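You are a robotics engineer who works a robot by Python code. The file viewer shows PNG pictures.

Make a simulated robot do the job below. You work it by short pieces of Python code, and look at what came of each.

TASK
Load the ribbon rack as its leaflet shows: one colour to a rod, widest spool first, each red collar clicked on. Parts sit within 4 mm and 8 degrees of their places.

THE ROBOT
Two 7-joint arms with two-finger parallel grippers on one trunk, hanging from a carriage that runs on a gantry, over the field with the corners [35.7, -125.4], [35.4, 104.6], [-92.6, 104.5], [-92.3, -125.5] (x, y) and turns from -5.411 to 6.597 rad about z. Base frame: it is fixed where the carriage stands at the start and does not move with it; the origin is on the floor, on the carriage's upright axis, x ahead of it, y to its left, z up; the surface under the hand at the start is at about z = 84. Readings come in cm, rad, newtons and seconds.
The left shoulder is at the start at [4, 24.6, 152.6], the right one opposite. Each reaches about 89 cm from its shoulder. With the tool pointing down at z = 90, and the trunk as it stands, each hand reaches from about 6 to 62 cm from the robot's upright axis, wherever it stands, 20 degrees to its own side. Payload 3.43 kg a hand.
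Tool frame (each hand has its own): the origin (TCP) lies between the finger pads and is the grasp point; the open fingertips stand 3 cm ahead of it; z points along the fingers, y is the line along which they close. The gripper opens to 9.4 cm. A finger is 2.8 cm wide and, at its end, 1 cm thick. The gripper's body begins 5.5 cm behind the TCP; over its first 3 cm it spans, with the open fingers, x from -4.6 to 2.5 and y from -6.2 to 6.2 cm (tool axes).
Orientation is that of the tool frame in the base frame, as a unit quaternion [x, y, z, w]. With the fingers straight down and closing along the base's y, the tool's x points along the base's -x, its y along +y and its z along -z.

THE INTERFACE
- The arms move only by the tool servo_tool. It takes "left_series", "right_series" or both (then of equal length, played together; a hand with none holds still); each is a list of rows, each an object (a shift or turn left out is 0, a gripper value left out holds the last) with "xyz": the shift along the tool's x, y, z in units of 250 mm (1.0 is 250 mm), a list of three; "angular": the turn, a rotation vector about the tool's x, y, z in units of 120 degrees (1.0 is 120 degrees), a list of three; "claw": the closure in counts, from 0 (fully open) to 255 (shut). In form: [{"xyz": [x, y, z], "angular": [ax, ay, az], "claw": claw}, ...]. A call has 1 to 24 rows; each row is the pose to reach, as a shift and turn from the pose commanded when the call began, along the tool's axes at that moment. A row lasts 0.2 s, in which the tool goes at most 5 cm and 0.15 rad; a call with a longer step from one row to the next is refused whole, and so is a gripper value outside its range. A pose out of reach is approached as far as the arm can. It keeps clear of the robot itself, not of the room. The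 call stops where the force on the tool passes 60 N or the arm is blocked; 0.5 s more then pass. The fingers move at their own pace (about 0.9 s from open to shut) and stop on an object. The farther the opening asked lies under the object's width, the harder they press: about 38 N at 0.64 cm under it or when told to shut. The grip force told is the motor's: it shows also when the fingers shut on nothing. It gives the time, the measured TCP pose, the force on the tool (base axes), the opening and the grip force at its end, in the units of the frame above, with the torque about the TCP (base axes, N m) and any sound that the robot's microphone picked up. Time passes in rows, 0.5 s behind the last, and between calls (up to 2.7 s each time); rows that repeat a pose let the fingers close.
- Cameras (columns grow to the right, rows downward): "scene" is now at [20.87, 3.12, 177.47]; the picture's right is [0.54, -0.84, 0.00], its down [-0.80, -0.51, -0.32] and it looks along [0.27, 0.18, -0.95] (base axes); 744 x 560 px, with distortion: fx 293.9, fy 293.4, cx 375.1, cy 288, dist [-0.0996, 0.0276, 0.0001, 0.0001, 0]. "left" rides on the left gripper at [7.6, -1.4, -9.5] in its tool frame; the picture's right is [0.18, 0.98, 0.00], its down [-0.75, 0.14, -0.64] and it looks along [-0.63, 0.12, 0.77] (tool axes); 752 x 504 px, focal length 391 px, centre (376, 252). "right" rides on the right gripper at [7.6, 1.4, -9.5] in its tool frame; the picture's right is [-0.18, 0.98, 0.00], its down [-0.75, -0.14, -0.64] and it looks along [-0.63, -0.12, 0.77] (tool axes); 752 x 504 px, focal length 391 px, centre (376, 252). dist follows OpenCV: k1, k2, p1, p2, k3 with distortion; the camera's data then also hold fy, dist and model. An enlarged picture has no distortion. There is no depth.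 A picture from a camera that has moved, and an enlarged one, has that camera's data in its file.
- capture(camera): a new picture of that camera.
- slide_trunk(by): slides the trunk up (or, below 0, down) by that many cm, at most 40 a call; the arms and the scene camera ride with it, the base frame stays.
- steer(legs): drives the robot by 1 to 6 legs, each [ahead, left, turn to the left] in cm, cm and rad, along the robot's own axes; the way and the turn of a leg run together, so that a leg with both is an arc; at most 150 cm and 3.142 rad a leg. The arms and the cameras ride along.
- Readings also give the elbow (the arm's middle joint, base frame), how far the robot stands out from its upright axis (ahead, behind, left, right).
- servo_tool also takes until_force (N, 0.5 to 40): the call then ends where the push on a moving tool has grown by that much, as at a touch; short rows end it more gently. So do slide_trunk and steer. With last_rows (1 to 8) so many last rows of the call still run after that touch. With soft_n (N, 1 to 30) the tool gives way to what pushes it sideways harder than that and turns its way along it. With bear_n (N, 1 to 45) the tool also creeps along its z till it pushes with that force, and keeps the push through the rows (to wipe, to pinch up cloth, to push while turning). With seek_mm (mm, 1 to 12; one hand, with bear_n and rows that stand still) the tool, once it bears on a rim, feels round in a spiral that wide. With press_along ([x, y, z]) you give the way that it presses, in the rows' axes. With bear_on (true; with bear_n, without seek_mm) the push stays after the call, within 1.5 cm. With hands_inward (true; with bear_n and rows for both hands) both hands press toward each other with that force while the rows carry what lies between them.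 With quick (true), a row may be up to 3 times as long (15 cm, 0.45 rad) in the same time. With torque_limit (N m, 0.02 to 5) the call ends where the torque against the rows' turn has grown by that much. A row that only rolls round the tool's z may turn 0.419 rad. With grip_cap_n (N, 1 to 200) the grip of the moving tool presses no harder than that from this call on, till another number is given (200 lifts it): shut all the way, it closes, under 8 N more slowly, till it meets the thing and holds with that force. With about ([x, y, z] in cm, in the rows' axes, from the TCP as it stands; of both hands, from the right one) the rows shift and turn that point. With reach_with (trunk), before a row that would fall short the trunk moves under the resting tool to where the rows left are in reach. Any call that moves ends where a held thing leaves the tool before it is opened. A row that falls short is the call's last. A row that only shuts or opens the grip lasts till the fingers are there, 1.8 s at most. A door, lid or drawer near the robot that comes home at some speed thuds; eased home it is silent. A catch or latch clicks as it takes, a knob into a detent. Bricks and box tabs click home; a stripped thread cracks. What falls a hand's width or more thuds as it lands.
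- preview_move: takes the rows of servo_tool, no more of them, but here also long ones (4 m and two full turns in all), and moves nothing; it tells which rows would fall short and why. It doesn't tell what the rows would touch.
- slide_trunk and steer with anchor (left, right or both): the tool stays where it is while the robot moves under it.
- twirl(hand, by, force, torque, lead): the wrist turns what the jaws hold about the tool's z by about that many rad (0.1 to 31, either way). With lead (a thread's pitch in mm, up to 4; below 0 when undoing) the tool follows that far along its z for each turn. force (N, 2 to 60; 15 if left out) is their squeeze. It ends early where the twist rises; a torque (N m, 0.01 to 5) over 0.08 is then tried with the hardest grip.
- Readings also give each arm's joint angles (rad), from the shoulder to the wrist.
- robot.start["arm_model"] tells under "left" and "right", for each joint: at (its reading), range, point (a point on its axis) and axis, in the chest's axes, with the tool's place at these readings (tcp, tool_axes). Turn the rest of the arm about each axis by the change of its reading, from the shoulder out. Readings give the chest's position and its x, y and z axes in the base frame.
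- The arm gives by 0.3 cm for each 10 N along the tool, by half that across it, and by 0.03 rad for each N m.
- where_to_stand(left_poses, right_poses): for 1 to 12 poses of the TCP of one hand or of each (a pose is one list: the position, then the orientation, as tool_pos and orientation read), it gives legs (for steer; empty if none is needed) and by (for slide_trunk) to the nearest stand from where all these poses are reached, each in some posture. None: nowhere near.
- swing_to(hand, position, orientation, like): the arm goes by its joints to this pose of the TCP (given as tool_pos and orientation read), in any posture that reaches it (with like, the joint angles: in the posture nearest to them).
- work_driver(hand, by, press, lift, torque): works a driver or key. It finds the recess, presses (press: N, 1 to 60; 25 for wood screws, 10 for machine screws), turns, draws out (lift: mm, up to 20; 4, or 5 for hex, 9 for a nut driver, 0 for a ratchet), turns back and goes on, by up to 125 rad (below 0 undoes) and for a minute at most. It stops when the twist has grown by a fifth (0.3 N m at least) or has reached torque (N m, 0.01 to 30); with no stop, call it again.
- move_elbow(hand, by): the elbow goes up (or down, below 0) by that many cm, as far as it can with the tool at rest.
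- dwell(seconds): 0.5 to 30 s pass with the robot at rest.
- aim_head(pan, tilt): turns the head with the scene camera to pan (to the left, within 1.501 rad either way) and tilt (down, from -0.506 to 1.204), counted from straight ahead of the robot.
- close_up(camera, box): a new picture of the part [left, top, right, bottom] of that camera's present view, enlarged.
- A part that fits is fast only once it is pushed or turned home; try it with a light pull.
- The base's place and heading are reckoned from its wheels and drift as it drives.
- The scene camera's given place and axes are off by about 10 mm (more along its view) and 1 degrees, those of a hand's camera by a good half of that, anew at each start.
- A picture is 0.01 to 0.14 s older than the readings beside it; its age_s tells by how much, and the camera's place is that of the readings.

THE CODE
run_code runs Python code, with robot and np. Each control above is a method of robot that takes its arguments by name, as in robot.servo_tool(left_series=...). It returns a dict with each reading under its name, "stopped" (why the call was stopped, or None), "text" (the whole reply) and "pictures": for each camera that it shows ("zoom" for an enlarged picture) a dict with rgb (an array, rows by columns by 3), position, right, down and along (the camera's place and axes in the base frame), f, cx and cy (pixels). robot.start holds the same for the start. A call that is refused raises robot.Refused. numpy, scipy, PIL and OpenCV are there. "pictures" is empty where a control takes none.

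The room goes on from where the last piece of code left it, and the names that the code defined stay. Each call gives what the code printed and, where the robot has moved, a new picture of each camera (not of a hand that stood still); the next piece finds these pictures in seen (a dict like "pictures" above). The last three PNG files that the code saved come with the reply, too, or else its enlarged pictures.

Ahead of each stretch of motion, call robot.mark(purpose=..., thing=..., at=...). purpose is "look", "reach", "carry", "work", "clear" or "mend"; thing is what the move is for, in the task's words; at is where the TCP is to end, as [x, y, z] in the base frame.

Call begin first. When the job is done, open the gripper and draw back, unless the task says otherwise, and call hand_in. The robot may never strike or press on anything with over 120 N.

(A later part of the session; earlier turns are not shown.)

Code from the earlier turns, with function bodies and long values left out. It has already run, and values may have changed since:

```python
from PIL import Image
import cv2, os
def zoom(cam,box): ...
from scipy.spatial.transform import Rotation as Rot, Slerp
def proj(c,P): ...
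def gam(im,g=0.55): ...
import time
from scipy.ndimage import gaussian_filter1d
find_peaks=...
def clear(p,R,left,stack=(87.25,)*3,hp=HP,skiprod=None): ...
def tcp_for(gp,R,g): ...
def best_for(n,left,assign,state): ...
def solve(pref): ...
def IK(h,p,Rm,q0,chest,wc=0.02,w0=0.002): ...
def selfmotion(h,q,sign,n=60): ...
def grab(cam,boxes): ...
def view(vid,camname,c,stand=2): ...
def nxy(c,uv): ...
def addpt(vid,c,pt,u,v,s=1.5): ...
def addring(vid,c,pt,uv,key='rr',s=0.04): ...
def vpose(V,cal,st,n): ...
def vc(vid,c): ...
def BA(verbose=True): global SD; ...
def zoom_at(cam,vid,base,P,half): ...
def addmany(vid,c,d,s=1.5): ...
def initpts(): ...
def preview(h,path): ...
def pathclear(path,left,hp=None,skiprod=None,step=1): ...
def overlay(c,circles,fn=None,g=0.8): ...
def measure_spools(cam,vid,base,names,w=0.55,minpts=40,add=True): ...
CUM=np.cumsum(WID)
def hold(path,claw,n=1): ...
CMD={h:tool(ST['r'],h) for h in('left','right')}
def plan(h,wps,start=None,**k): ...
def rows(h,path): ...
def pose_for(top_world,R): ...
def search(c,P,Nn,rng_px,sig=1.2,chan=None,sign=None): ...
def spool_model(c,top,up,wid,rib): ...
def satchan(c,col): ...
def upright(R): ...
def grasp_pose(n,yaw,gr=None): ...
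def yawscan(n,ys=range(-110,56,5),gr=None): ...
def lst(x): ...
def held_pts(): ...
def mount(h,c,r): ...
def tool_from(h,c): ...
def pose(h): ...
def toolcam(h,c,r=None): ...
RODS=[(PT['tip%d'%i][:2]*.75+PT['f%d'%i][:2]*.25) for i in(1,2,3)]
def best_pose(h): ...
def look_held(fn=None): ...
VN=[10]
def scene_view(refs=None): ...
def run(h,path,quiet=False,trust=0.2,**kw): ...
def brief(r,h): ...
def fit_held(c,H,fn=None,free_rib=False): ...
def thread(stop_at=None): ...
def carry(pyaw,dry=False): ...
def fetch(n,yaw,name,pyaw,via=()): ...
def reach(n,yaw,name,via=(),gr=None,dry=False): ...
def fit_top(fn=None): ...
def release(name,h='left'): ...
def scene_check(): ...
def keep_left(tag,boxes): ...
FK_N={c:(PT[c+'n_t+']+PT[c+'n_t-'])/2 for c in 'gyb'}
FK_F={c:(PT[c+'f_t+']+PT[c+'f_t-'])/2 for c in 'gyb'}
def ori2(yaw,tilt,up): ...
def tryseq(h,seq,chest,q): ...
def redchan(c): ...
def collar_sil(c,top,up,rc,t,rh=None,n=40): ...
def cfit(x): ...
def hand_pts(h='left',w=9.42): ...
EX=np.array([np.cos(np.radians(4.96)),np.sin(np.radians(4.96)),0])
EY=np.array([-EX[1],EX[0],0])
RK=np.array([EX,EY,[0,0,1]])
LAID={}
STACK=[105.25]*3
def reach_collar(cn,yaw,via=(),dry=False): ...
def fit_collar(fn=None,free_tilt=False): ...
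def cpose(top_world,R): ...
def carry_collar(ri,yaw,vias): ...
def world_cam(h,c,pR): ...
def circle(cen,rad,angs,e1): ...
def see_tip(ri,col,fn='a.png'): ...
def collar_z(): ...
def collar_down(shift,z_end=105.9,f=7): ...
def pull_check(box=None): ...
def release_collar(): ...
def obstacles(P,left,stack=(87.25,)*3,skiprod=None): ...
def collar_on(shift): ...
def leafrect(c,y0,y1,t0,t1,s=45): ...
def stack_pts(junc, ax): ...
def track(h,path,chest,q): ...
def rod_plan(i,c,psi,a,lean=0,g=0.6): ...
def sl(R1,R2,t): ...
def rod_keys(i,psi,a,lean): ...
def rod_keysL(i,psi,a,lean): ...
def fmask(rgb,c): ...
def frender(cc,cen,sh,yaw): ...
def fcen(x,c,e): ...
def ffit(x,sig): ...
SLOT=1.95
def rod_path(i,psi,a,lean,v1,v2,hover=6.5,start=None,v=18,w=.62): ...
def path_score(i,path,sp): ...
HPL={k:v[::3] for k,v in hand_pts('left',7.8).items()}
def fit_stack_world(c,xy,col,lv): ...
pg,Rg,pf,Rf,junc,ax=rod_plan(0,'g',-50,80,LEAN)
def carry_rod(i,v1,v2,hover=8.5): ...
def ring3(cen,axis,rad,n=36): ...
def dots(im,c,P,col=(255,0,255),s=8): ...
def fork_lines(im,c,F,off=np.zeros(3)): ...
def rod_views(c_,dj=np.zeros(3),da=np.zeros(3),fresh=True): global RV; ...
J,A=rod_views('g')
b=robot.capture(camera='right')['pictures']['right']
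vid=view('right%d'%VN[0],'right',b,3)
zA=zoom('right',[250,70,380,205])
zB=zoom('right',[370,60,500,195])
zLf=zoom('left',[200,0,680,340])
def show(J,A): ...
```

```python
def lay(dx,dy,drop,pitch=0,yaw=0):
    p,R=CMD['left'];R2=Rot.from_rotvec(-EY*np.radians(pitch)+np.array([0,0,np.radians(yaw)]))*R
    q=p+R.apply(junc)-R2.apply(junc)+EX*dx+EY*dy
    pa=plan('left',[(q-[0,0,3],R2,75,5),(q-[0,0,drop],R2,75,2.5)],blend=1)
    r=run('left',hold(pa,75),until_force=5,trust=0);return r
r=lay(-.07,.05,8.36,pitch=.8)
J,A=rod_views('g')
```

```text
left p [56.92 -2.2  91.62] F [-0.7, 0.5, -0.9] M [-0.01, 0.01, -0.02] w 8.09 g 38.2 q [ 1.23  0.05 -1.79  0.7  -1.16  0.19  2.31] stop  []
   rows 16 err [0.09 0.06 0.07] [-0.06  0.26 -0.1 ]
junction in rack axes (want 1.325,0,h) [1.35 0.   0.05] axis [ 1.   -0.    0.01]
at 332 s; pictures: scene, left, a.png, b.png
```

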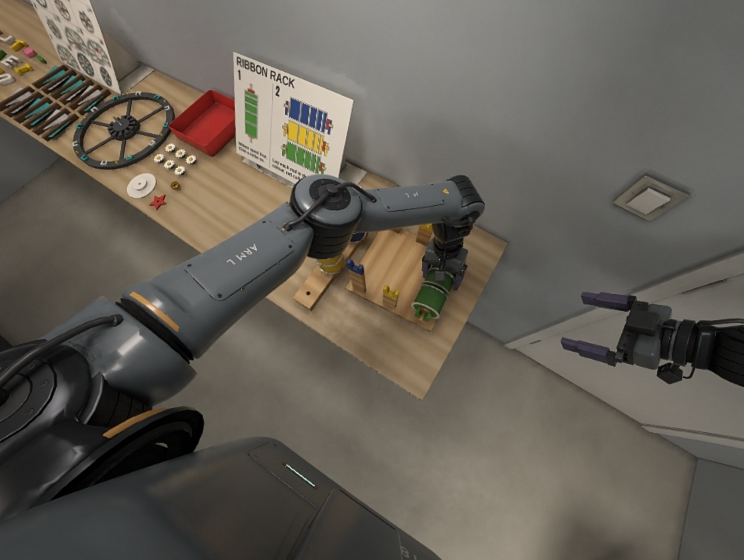

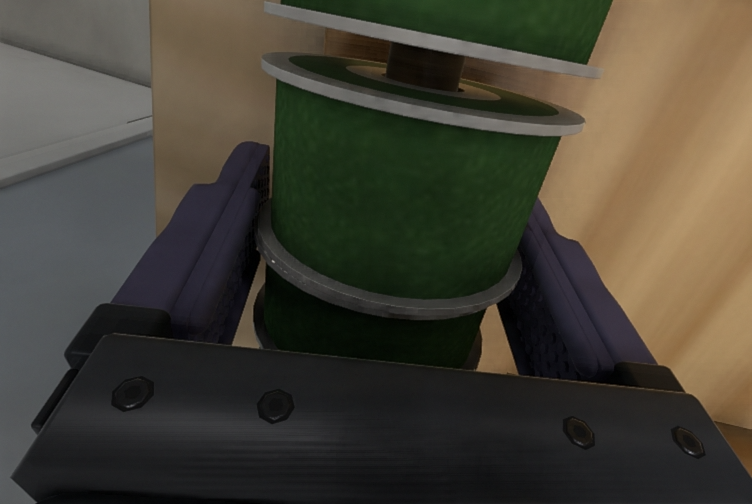

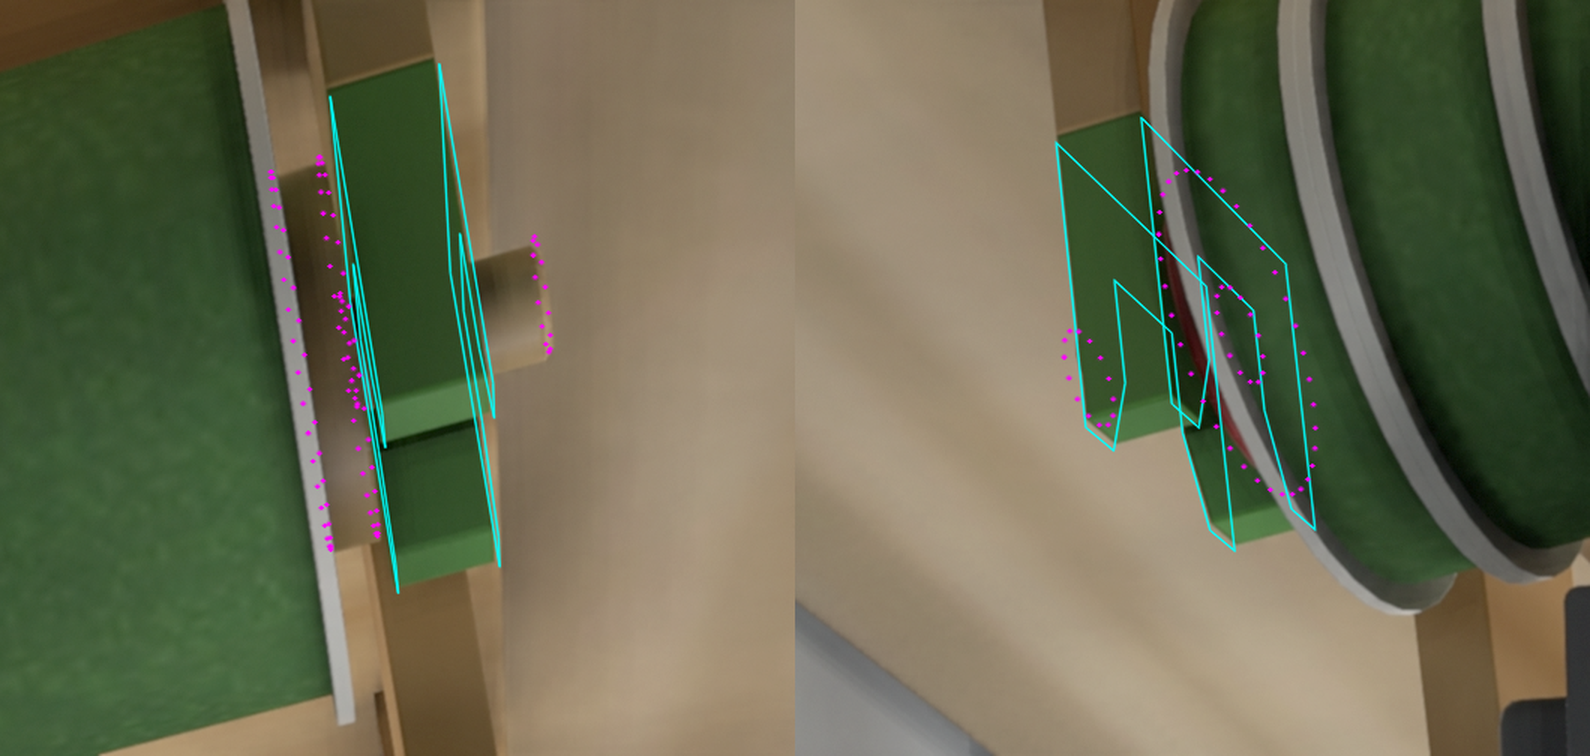

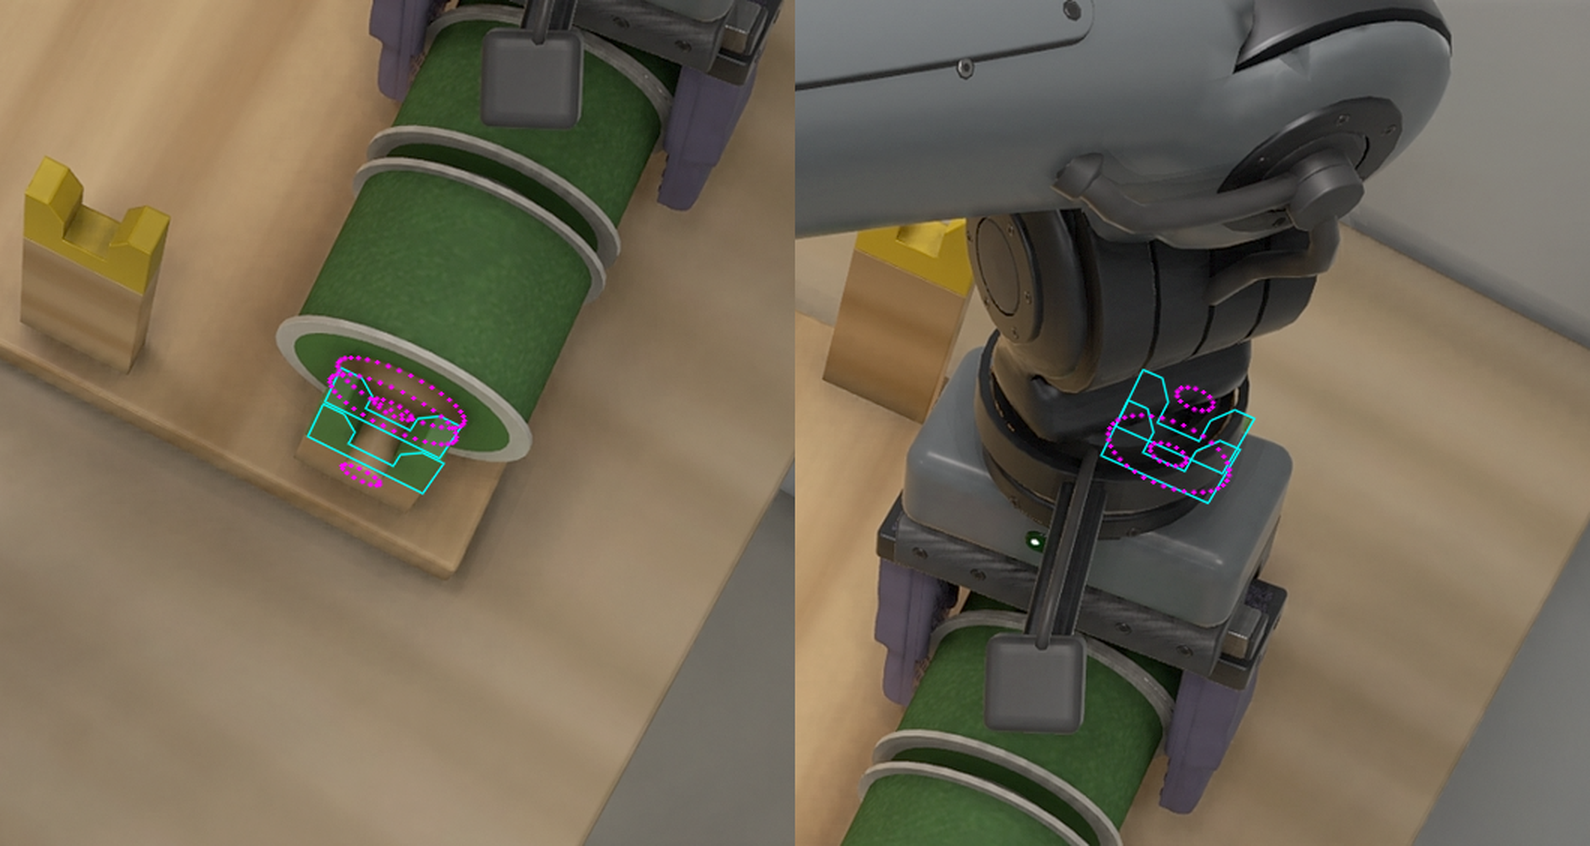

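```python
def even_and_release(name,dx=.6,dz=.17,claw=0,up=11):
    p,R=CMD['left'];q=p-EX*dx-[0,0,dz]
    robot.mark(purpose='work',thing=name,at=lst(q))
    r=run('left',plan('left',[(p-[0,0,dz],R,75,1),(q,R,75,1.2)],blend=1),trust=0)
    zt=R.apply([0,0,1]);end=q-zt*up
    robot.mark(purpose='clear',thing=name,at=lst(end))
    return run('left',[(q,R,claw)]+plan('left',[(q-zt*3,R,claw,8),(end,R,claw)],v=14,blend=2,claw0=claw))
r=even_and_release('green rod')
LAID['g']=(FK_N['g']+FK_F['g'])/2-[0,0,SLOT+.19]
zA=zoom('right',[240,0,480,160]);Image.fromarray(gam(zA['rgb'],.8)).save('a.png')
```

```text
left p [56.21 -2.14 91.49] F [1.0, 0.0, 1.4] M [-0.01, 0.06, 0.0] w 8.09 g 38.4 q [ 1.23  0.08 -1.81  0.76 -1.14  0.19  2.35] stop  []
   rows 5 err [-0.02  0.17  0.11] [ 0.05  0.26 -0.11]
left p [ 57.93  -0.17 102.06] F [-1.2, 0.3, -0.1] M [0.02, 0.01, -0.01] w 9.4 g 0.1 q [ 1.43  0.21 -1.77  1.01 -1.26  0.24  2.46] stop  []
   rows 8 err [ 0.11  0.1  -0.02] [0.07 0.17 0.13]
at 336 s; pictures: scene, left, a.png
```

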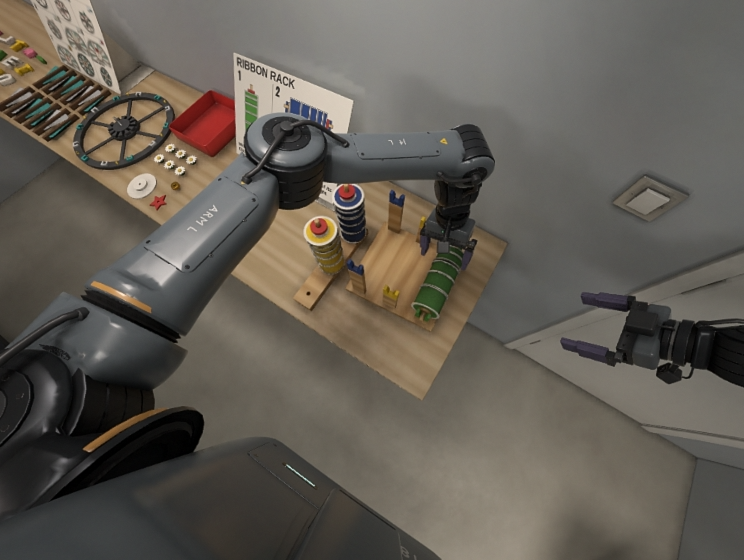

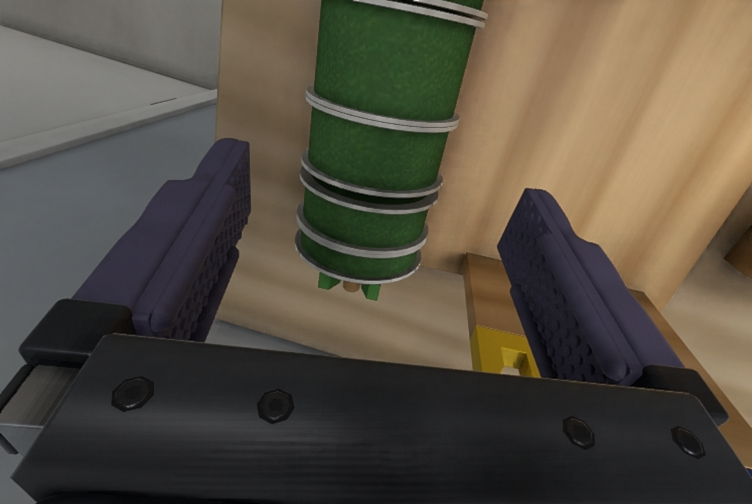

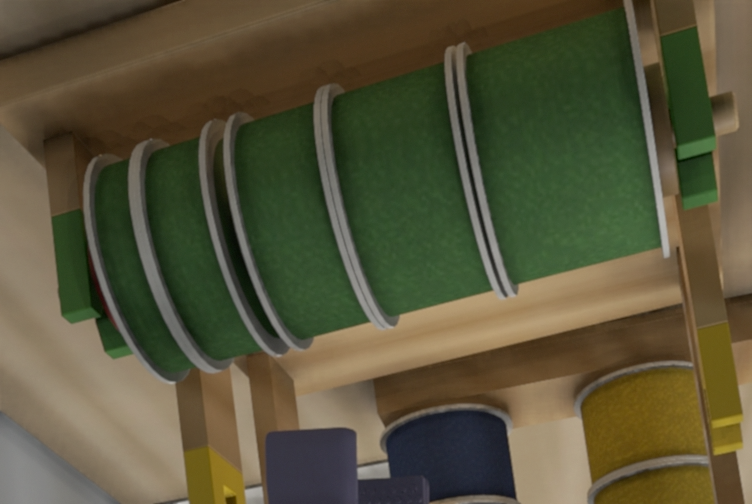

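```python
def along(c_,boxes,fn='a.png',elev=None):
    VN[0]+=1;b=robot.capture(camera='right')['pictures']['right'];vid=view('right%d'%VN[0],'right',b,3)
    m=(FK_N[c_]+FK_F[c_])/2-[0,0,SLOT+.19];out=[];strips=[]
    for (s0,s1) in((-12,-3.5),(-3.5,4),(4,12)):
        z=zoom_at('right',vid,b,m+EX*(s0+s1)/2,6.2);c=vc(vid,z);d=c['position']-m;d-=EX*(d@EX);d/=np.linalg.norm(d)
        ss=np.arange(s0,s1,.02);e2=np.cross(EX,d);angs=np.linspace(-.5,.5,40)
        P=m+ss[None,:,None]*EX+3.98*(np.cos(angs)[:,None,None]*d+np.sin(angs)[:,None,None]*e2)
        uv=proj(c,P.reshape(-1,3)).astype(np.float32);strips.append(cv2.remap(c['rgb'],uv[:,0].reshape(P.shape[:2]),uv[:,1].reshape(P.shape[:2]),cv2.INTER_LINEAR))
    S=np.hstack(strips);S=cv2.resize(S,(S.shape[1],160));im=np.vstack([gam(S,.8),np.full((60,S.shape[1],3),255,np.uint8)])
    nom=-9.55+np.array([0,5.6,5.8,10.2,10.4,13.8,14.0,16.6,16.8,18.7])
    for s in nom: x=int((s+12)/.02);cv2.line(im,(x,150),(x,190),(255,0,255),1)
    for s in range(-11,12): x=int((s+12)/.02);cv2.line(im,(x,195),(x,205),(0,0,0),1);cv2.putText(im,str(s),(x-8,218),0,.4,(0,0,0))
    v=S[60:100].astype(float).min(2).mean(0);g=gaussian_filter1d(v,1.5,order=1)
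    print([(round(-12+.02*i,2),'+' if g[i]>0 else '-') for i in find_peaks(np.abs(g),height=3.5)[0]]);print('leaflet',nom)
    Image.fromarray(im).save(fn)
along('g',None)
LEAN=-15
for psi in(-20,-30,-40,-50):
    pg,Rg,pf,Rf,junc,ax=rod_plan(1,'y',psi,80,LEAN);print(psi,clear(pg,Rg,[],[None,None,105.25],hand_pts('left',9.4))[:2])
for lean in(0,-10,-15,-20):
    pg,Rg,pf,Rf,junc,ax=rod_plan(1,'y',-40,80,lean);print(lean,clear(pf,Rf,[],[None,None,105.25],hand_pts('left',9.4))[:2])
```

```text
[(np.float64(-11.46), '-'), (np.float64(-9.68), '+'), (np.float64(-9.46), '-'), (np.float64(-4.28), '+'), (np.float64(-4.04), '-'), (np.float64(-3.88), '+'), (np.float64(-3.66), '-'), (np.float64(0.32), '+'), (np.float64(0.5), '-'), (np.float64(0.58), '+'), (np.float64(0.78), '-'), (np.float64(3.76), '+'), (np.float64(3.98), '-'), (np.float64(4.44), '+'), (np.float64(4.64), '+'), (np.float64(4.86), '-'), (np.float64(6.92), '+'), (np.float64(7.04), '+'), (np.float64(7.48), '-'), (np.float64(8.82), '+'), (np.float64(8.94), '+'), (np.float64(9.18), '-'), (np.float64(10.64), '+'), (np.float64(10.78), '+')]
leaflet [-9.55 -3.95 -3.75  0.65  0.85  4.25  4.45  7.05  7.25  9.15]
-20 [(1.7, 'cam', 'stand'), (3.6, 'finger', 'fork_bn')]
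-30 [(2.1, 'cam', 'stand'), (3.4, 'finger', 'stack2')]
-40 [(2.4, 'finger', 'stack2'), (2.8, 'cam', 'stand')]
-50 [(1.7, 'finger', 'stack2'), (4.1, 'cam', 'stand')]
0 [(0.9, 'finger', 'laid_g'), (4.5, 'body', 'fork_yf')]
-10 [(1.4, 'finger', 'laid_g'), (4.3, 'body', 'fork_yf')]
-15 [(1.7, 'finger', 'laid_g'), (4.1, 'body', 'fork_bf')]
-20 [(2.1, 'finger', 'laid_g'), (3.4, 'body', 'fork_bf')]
at 336 s; pictures: a.png
```

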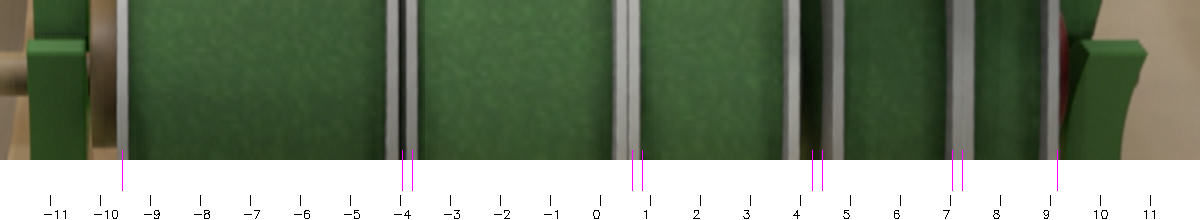

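```python
HPO_L={k:v[::3] for k,v in hand_pts('left',9.4).items()}
def reach_rod_path(i,psi,v1,v2):
    pg,Rg=rod_plan(i,'gyb'[i],psi,80,LEAN)[:2];R0=CMD['left'][1];back=-Rg.apply([0,0,1])*[1,1,0];back/=np.linalg.norm(back)
    return plan('left',[(np.array(v1[:3],float),sl(R0,Rg,v1[3]),0),(np.array(v2[:3],float),sl(R0,Rg,v2[3]),0),(pg+back*9.5+[0,0,1.5],Rg,0,16)],v=20,w=.66),plan('left',[(pg+back*6+[0,0,.3],Rg,0,12),(pg,Rg,0,7)],v=12,start=(pg+back*9.5+[0,0,1.5],Rg))
def search_reach(i,psi,V1,V2):
    out=[]
    for v1 in V1:
        for v2 in V2:
            pa,_=reach_rod_path(i,psi,v1,v2);c=min(clear(p,R,[],STACK,HPO_L)[0]+(k,) for k,(p,R,_) in enumerate(pa))
            L=np.linalg.norm(np.diff([CMD['left'][0]]+[x[0] for x in pa],axis=0),axis=1).sum();out.append((min(c[0],2.5),-round(L),c,len(pa),v1,v2))
    out.sort(reverse=True)
    for o in out[:5]: print(o[1:])
    return out[0]
bR=search_reach(1,-35,[(48,8,112,.25),(42,10,111,.3),(48,14,114,.3),(38,14,110,.4)],[(35,28,110,.7),(33,27,106,.75),(37,32,113,.75),(32,29,108,.8)])
out=[]
for v1 in((45,22,117,.15),(44,24,114,.15),(42,22,116,.25),(46,20,119,.3)):
    for v2 in((50,10,115,.7),(52,9,112,.8),(48,11,118,.6),(53,8,114,.85)):
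        pa,sp=rod_path(1,-35,80,LEAN,v1,v2,8.5);L=np.linalg.norm(np.diff([x[0] for x in pa],axis=0),axis=1).sum();out.append((path_score(1,pa,sp),round(L),len(pa),v1,v2))
for o in sorted(out,reverse=True)[:8]: print(o)
```

```text
(-52, (1.6, 'finger', 'fork_bn', 5), 18, (42, 10, 111, 0.3), (32, 29, 108, 0.8))
(-51, (1.4, 'finger', 'stack1', 9), 17, (42, 10, 111, 0.3), (35, 28, 110, 0.7))
(-55, (1.3, 'finger', 'collar1', 9), 19, (42, 10, 111, 0.3), (37, 32, 113, 0.75))
(-49, (1.1, 'finger', 'stack1', 9), 17, (42, 10, 111, 0.3), (33, 27, 106, 0.75))
(-51, (0.6, 'finger', 'collar1', 9), 17, (48, 8, 112, 0.25), (35, 28, 110, 0.7))
((1.4, 'rod', 'fork_bn', 8), 46, 24, (45, 22, 117, 0.15), (48, 11, 118, 0.6))
((1.1, 'rod', 'fork_bn', 10), 46, 22, (42, 22, 116, 0.25), (48, 11, 118, 0.6))
((1.0, 'rod', 'fork_bn', 8), 46, 23, (46, 20, 119, 0.3), (48, 11, 118, 0.6))
((0.8, 'rod', 'fork_bn', 13), 44, 24, (45, 22, 117, 0.15), (53, 8, 114, 0.85))
((0.8, 'rod', 'fork_bn', 8), 44, 22, (46, 20, 119, 0.3), (52, 9, 112, 0.8))
((0.7, 'rod', 'fork_bn', 13), 44, 24, (45, 22, 117, 0.15), (50, 10, 115, 0.7))
((0.7, 'rod', 'fork_bn', 8), 45, 23, (46, 20, 119, 0.3), (53, 8, 114, 0.85))
((0.6, 'rod', 'fork_bn', 8), 45, 22, (46, 20, 119, 0.3), (50, 10, 115, 0.7))
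at 336 s; pictures: none, as the robot has not moved
```

```python
def fastclear(path,pts,st):
    P=np.vstack([p+R.apply(pts) for p,R,_ in path]);d=obstacles(P,[],st);n=min(d,key=d.get);return d[n],n
def plen(path,p0): return np.linalg.norm(np.diff([p0]+[x[0] for x in path],axis=0),axis=1).sum()
def optimise(cost,x0,n=260,seed=0):
    rng=np.random.default_rng(seed);x=np.array(x0,float);best=cost(x);sc=np.tile([2.5,2.5,2.5,.08],len(x)//4)
    for k in range(n):
        y=x+rng.normal(size=len(x))*sc*(rng.random(len(x))<.5)*(1 if k<n*.6 else .4);y[3::4]=np.clip(y[3::4],0,1);c=cost(y)
        if c<best: best,x=c,y
    return x
PO_=np.vstack(list(HPO_L.values()))[::2];PG_=np.vstack(list(HPL.values()))[::2]
def opt_reach(i,psi,x0):
    def cost(x):
        pa,_=reach_rod_path(i,psi,x[:4],x[4:]);return 25*max(0,2.8-fastclear(pa[1:],PO_,STACK)[0])+plen(pa,CMD['left'][0])+len(pa)
    x=optimise(cost,x0);pa,pb=reach_rod_path(i,psi,x[:4],x[4:]);print('reach',x.round(2),len(pa),len(pb),pathclear(pa,[],hp=hand_pts('left',9.4)),plen(pa,CMD['left'][0]));return x
def opt_carry(i,psi,x0):
    st=[None if j<=i else 105.25 for j in range(3)]
    def cost(x):
        pa,sp=rod_path(i,psi,80,LEAN,x[:4],x[4:],8.5);return 25*max(0,2.6-fastclear(pa[6:],np.vstack([PG_,sp]),st)[0])+plen(pa,pa[0][0])+len(pa)
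    x=optimise(cost,x0);pa,sp=rod_path(i,psi,80,LEAN,x[:4],x[4:],8.5);print('carry',x.round(2),len(pa),path_score(i,pa,sp),plen(pa,pa[0][0]));return x
t=time.time()
xr=opt_reach(1,-35,[42,10,113,.3,32,29,109,.8]);xc=opt_carry(1,-35,[45,25,118,.15,48,11,119,.6]);print(time.time()-t)
pa,pb=reach_rod_path(1,-35,xr[:4],xr[4:]);pc,sp=rod_path(1,-35,80,LEAN,xc[:4],xc[4:],8.5);pg,Rg,pf,Rf,junc,ax=rod_plan(1,'y',-35,80,LEAN)
print(robot.preview_move(left_series=rows('left',pa[2::2]+pb[-1:]+pc[3::2]+[(pf,Rf,0)]))['text'])
```

```text
reach [ 39.85  14.65 112.89   0.49  32.4   24.65 107.69   0.72] 17 9 (2.5, 'finger', 'stack1', 10) 50.59557393554586
carry [ 45.06  22.05 118.04   0.45  49.45   9.99 116.05   0.68] 22 (2.6, 'rod', 'fork_bn', 9) 45.280629350186196
23.89511489868164
every row is in reach
at 336 s; pictures: scene
```

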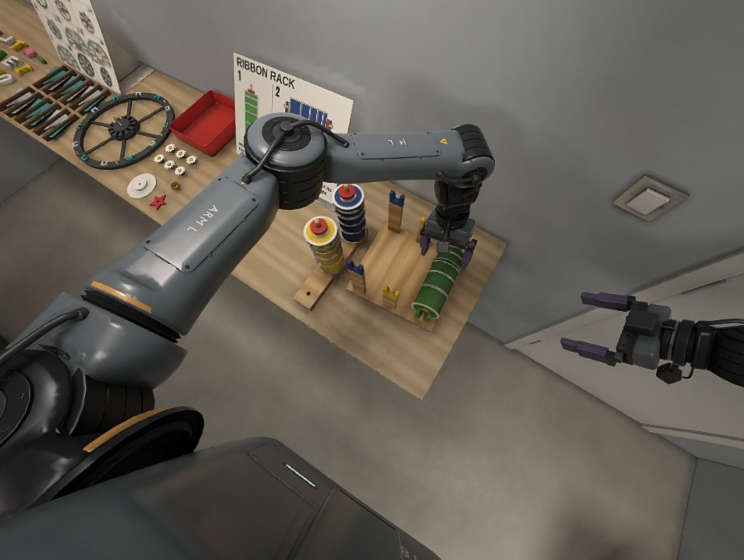

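```python
robot.mark(purpose='reach',thing='yellow rod',at=lst(pg))
r=run('left',pa)
zz=zoom('left',[230,0,530,280]);c=world_cam('left',zz,best_pose('left'))
fs=fit_stack_world(c,RODS[1],'Y',[1,2,3]);print(fs)
overlay(c,[(np.r_[RODS[1],87.3+CUM[k]],4) for k in(1,2,4)],'a.png');0
```

```text
left p [36.75 32.76 99.08] F [-0.5, -0.6, 0.6] M [-0.01, 0.03, 0.06] w 9.4 g 0.0 q [ 0.68  1.35 -2.13  1.64  1.13  0.4   1.23] stop  []
   rows 17 err [-0.07 -0.01 -0.02] [ 0.04  0.19 -0.09]
[(1, array([0.06, 0.07]), 28), (2, array([0.15, 0.12]), 26), (3, array([0.23, 0.05]), 24)]
at 340 s; pictures: scene, left, a.png
```

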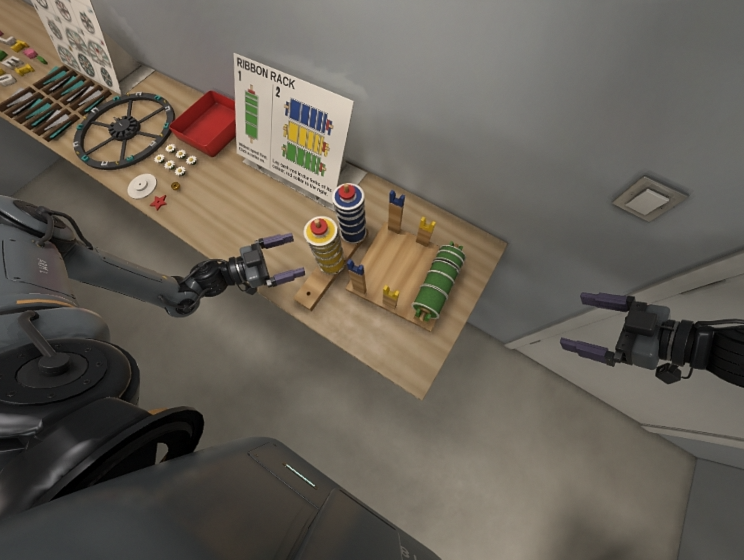

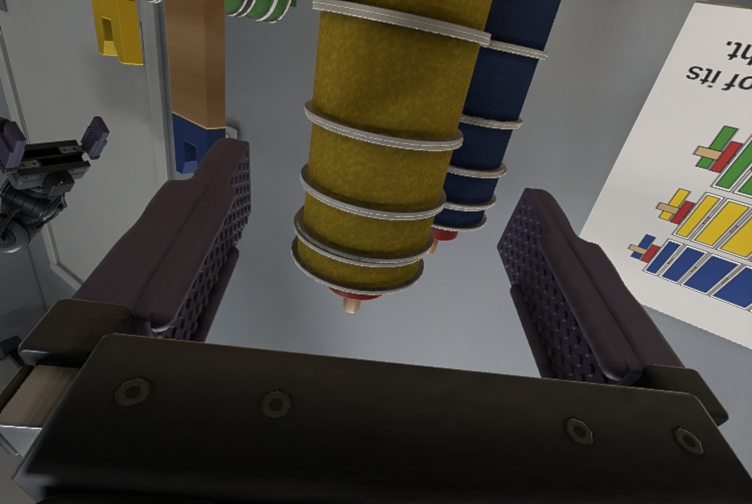

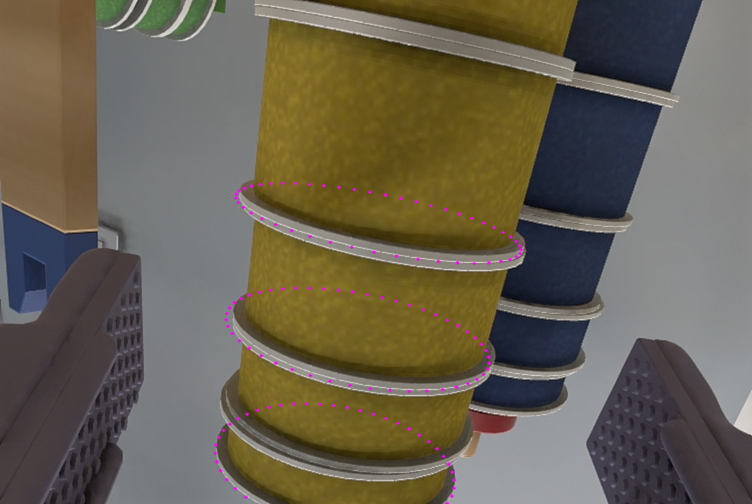

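```python
RODS[1]=RODS[1]+[.09,.08]
def take_rod(i,psi,xc,name):
    global pg,Rg,pf,Rf,junc,ax
    pg,Rg,pf,Rf,junc,ax=rod_plan(i,'gyb'[i],psi,80,LEAN);back=-Rg.apply([0,0,1])*[1,1,0];back/=np.linalg.norm(back)
    pb=plan('left',[(pg+back*6+[0,0,.3],Rg,0,12),(pg,Rg,0,7)],v=12);print(pathclear(pb,[],hp=hand_pts('left',9.4)))
    r=run('left',hold(hold(pb,0),75));assert r['stopped'] is None and 7.6<r['left_width']<8.35 and np.linalg.norm(r['left_contact_force'])<6
    pc,sp=rod_path(i,psi,80,LEAN,xc[:4],xc[4:],8.5,start=CMD['left'],v=17,w=.58);c=path_score(i,pc,sp);print(len(pc),c);assert c[0]>2 and len(pc)<=24
    pv=robot.preview_move(left_series=rows('left',pc[::-2][::-1]+[(pf,Rf,75)]))['text'];assert 'every row' in pv,pv
    robot.mark(purpose='carry',thing=name,at=lst(pf))
    r=run('left',pc);STACK[i]=None;return r
r=take_rod(1,-35,xc,'yellow rod')
J,A=rod_views('y')
```

```text
(0.7, 'finger', 'stack1', 5)
left p [44.65 27.4  97.61] F [0.0, -0.5, 0.5] M [-0.04, -0.01, 0.02] w 8.14 g 37.6 q [ 0.75  1.21 -2.04  1.6   0.97  0.28  1.21] stop  []
   rows 11 err [-0.04 -0.    0.01] [-0.07  0.32  0.06]
23 (2.6, 'rod', 'fork_bn', 9)
left p [ 56.07   7.27 105.44] F [-0.5, -0.3, -1.4] M [0.04, -0.03, -0.01] w 8.08 g 37.8 q [ 1.47  0.5  -1.74  1.28 -1.26  0.27  2.43] stop  []
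   rows 23 err [0.01 0.03 0.04] [-0.05 -0.21 -0.13]
junction in rack axes (want 1.325,0,h) [ 1.35 -0.04  8.36] axis [ 1. -0.  0.]
at 348 s; pictures: scene, left, a.png, b.png
```

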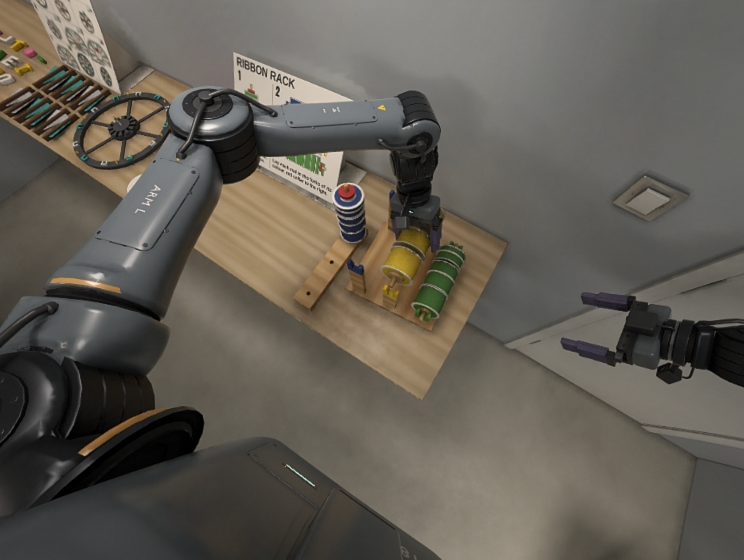

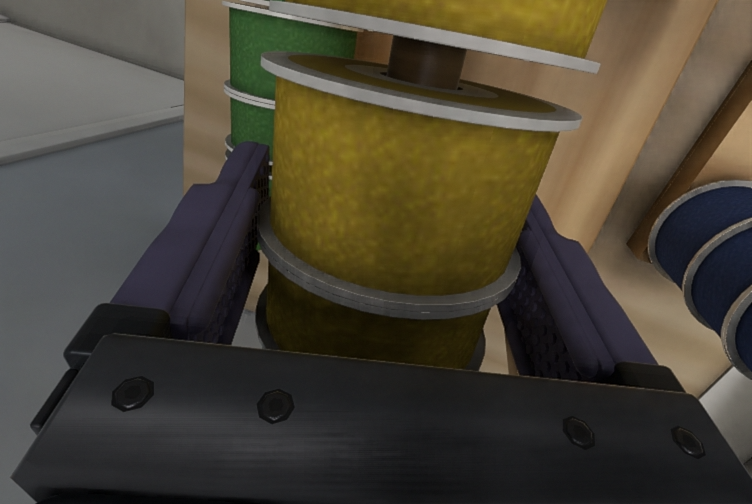

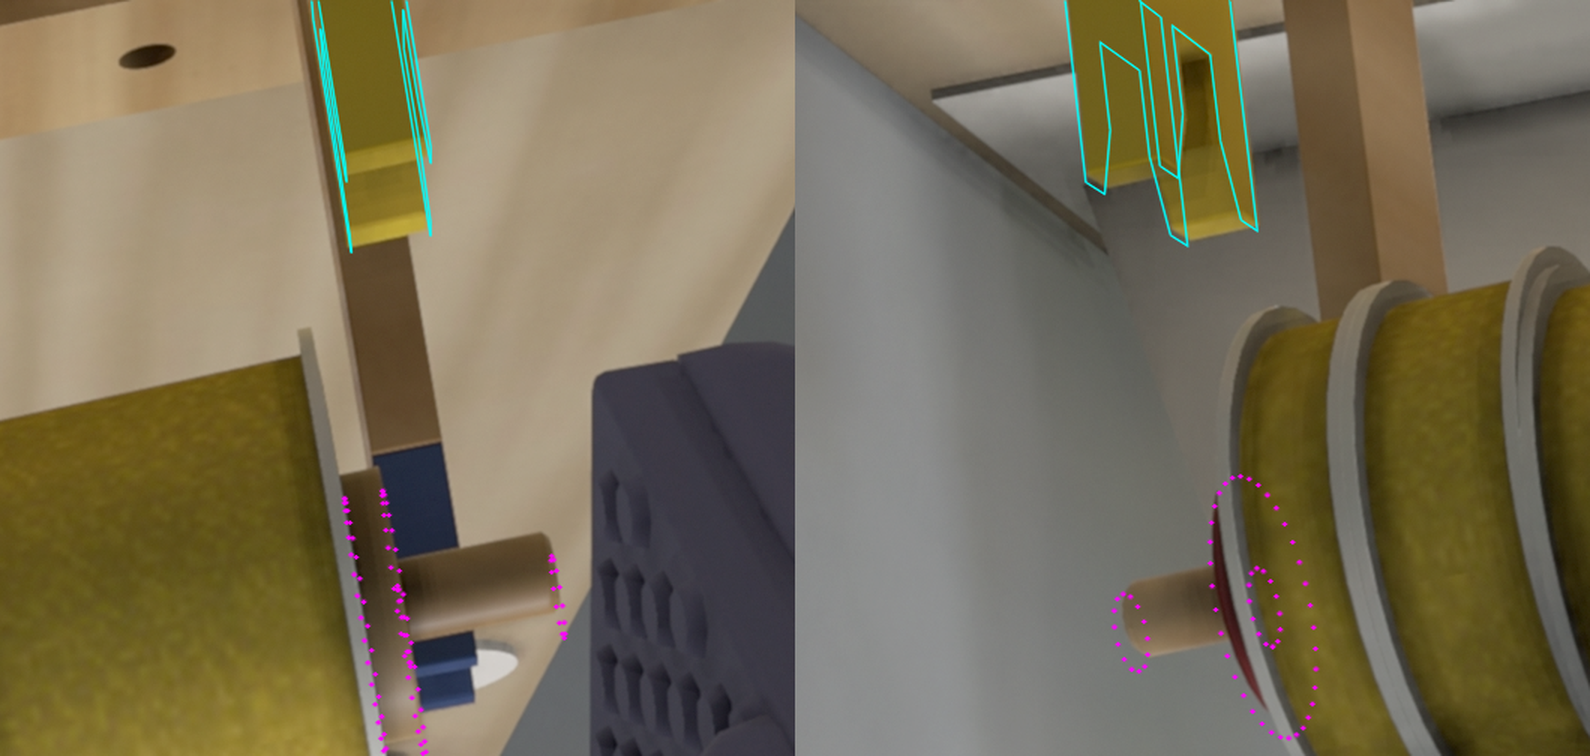

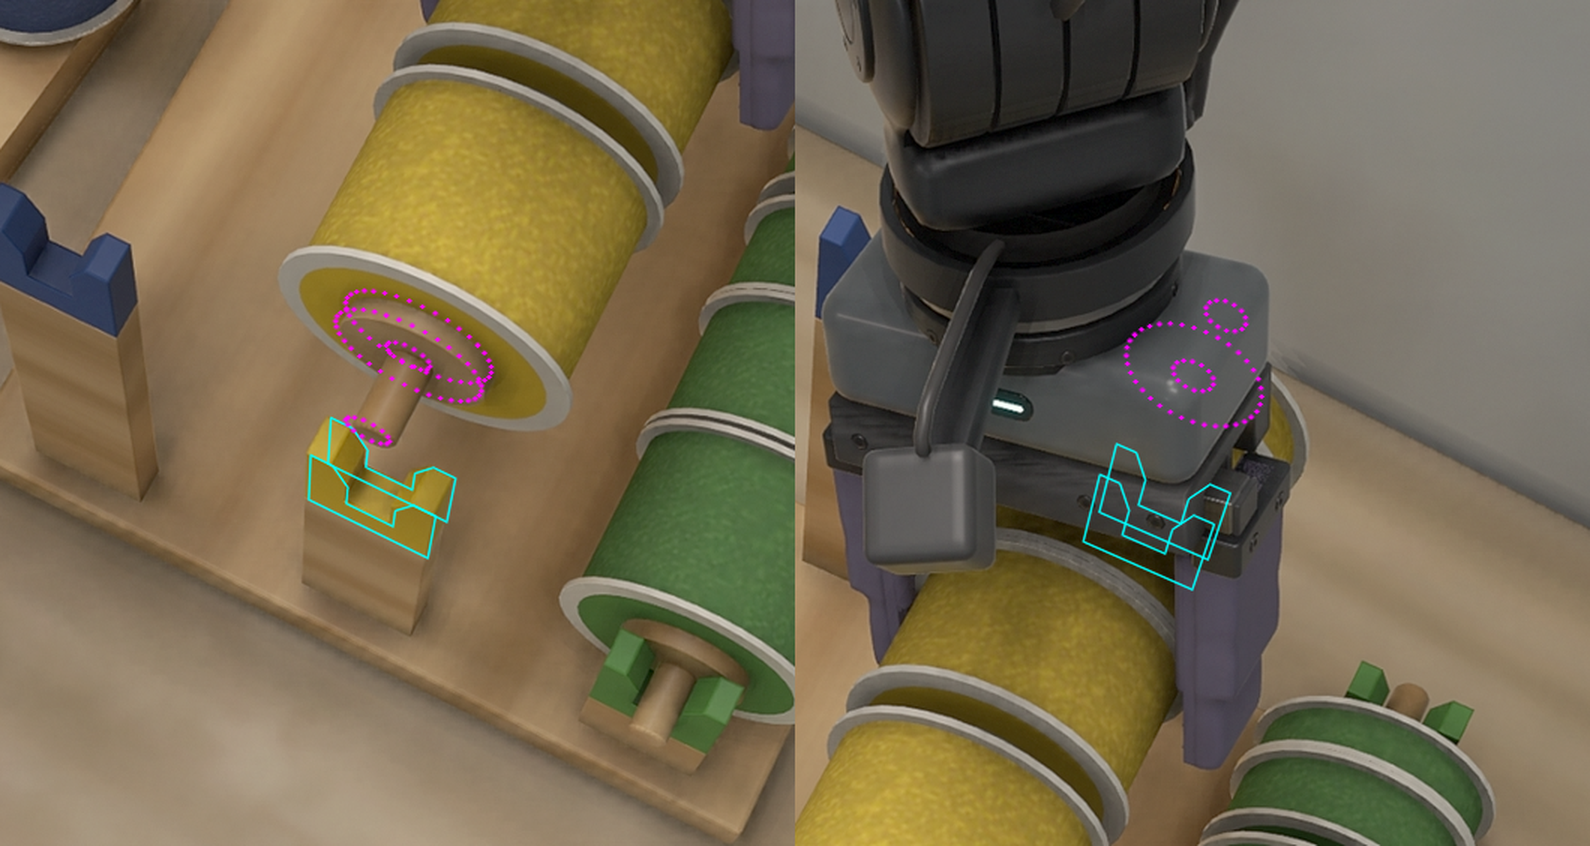

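```python
r=lay(.05,.08,8.3)
J,A=rod_views('y')
```

```text
left p [56.1   7.19 97.1 ] F [0.4, -0.8, -0.6] M [0.02, 0.0, -0.02] w 8.08 g 38.1 q [ 1.34  0.43 -1.8   1.13 -1.13  0.25  2.35] stop  []
   rows 16 err [-0.   -0.14 -0.01] [-0.04 -0.17 -0.1 ]
junction in rack axes (want 1.325,0,h) [ 1.28 -0.05  0.19] axis [ 1. -0.  0.]
at 352 s; pictures: scene, left, a.png, b.png
```

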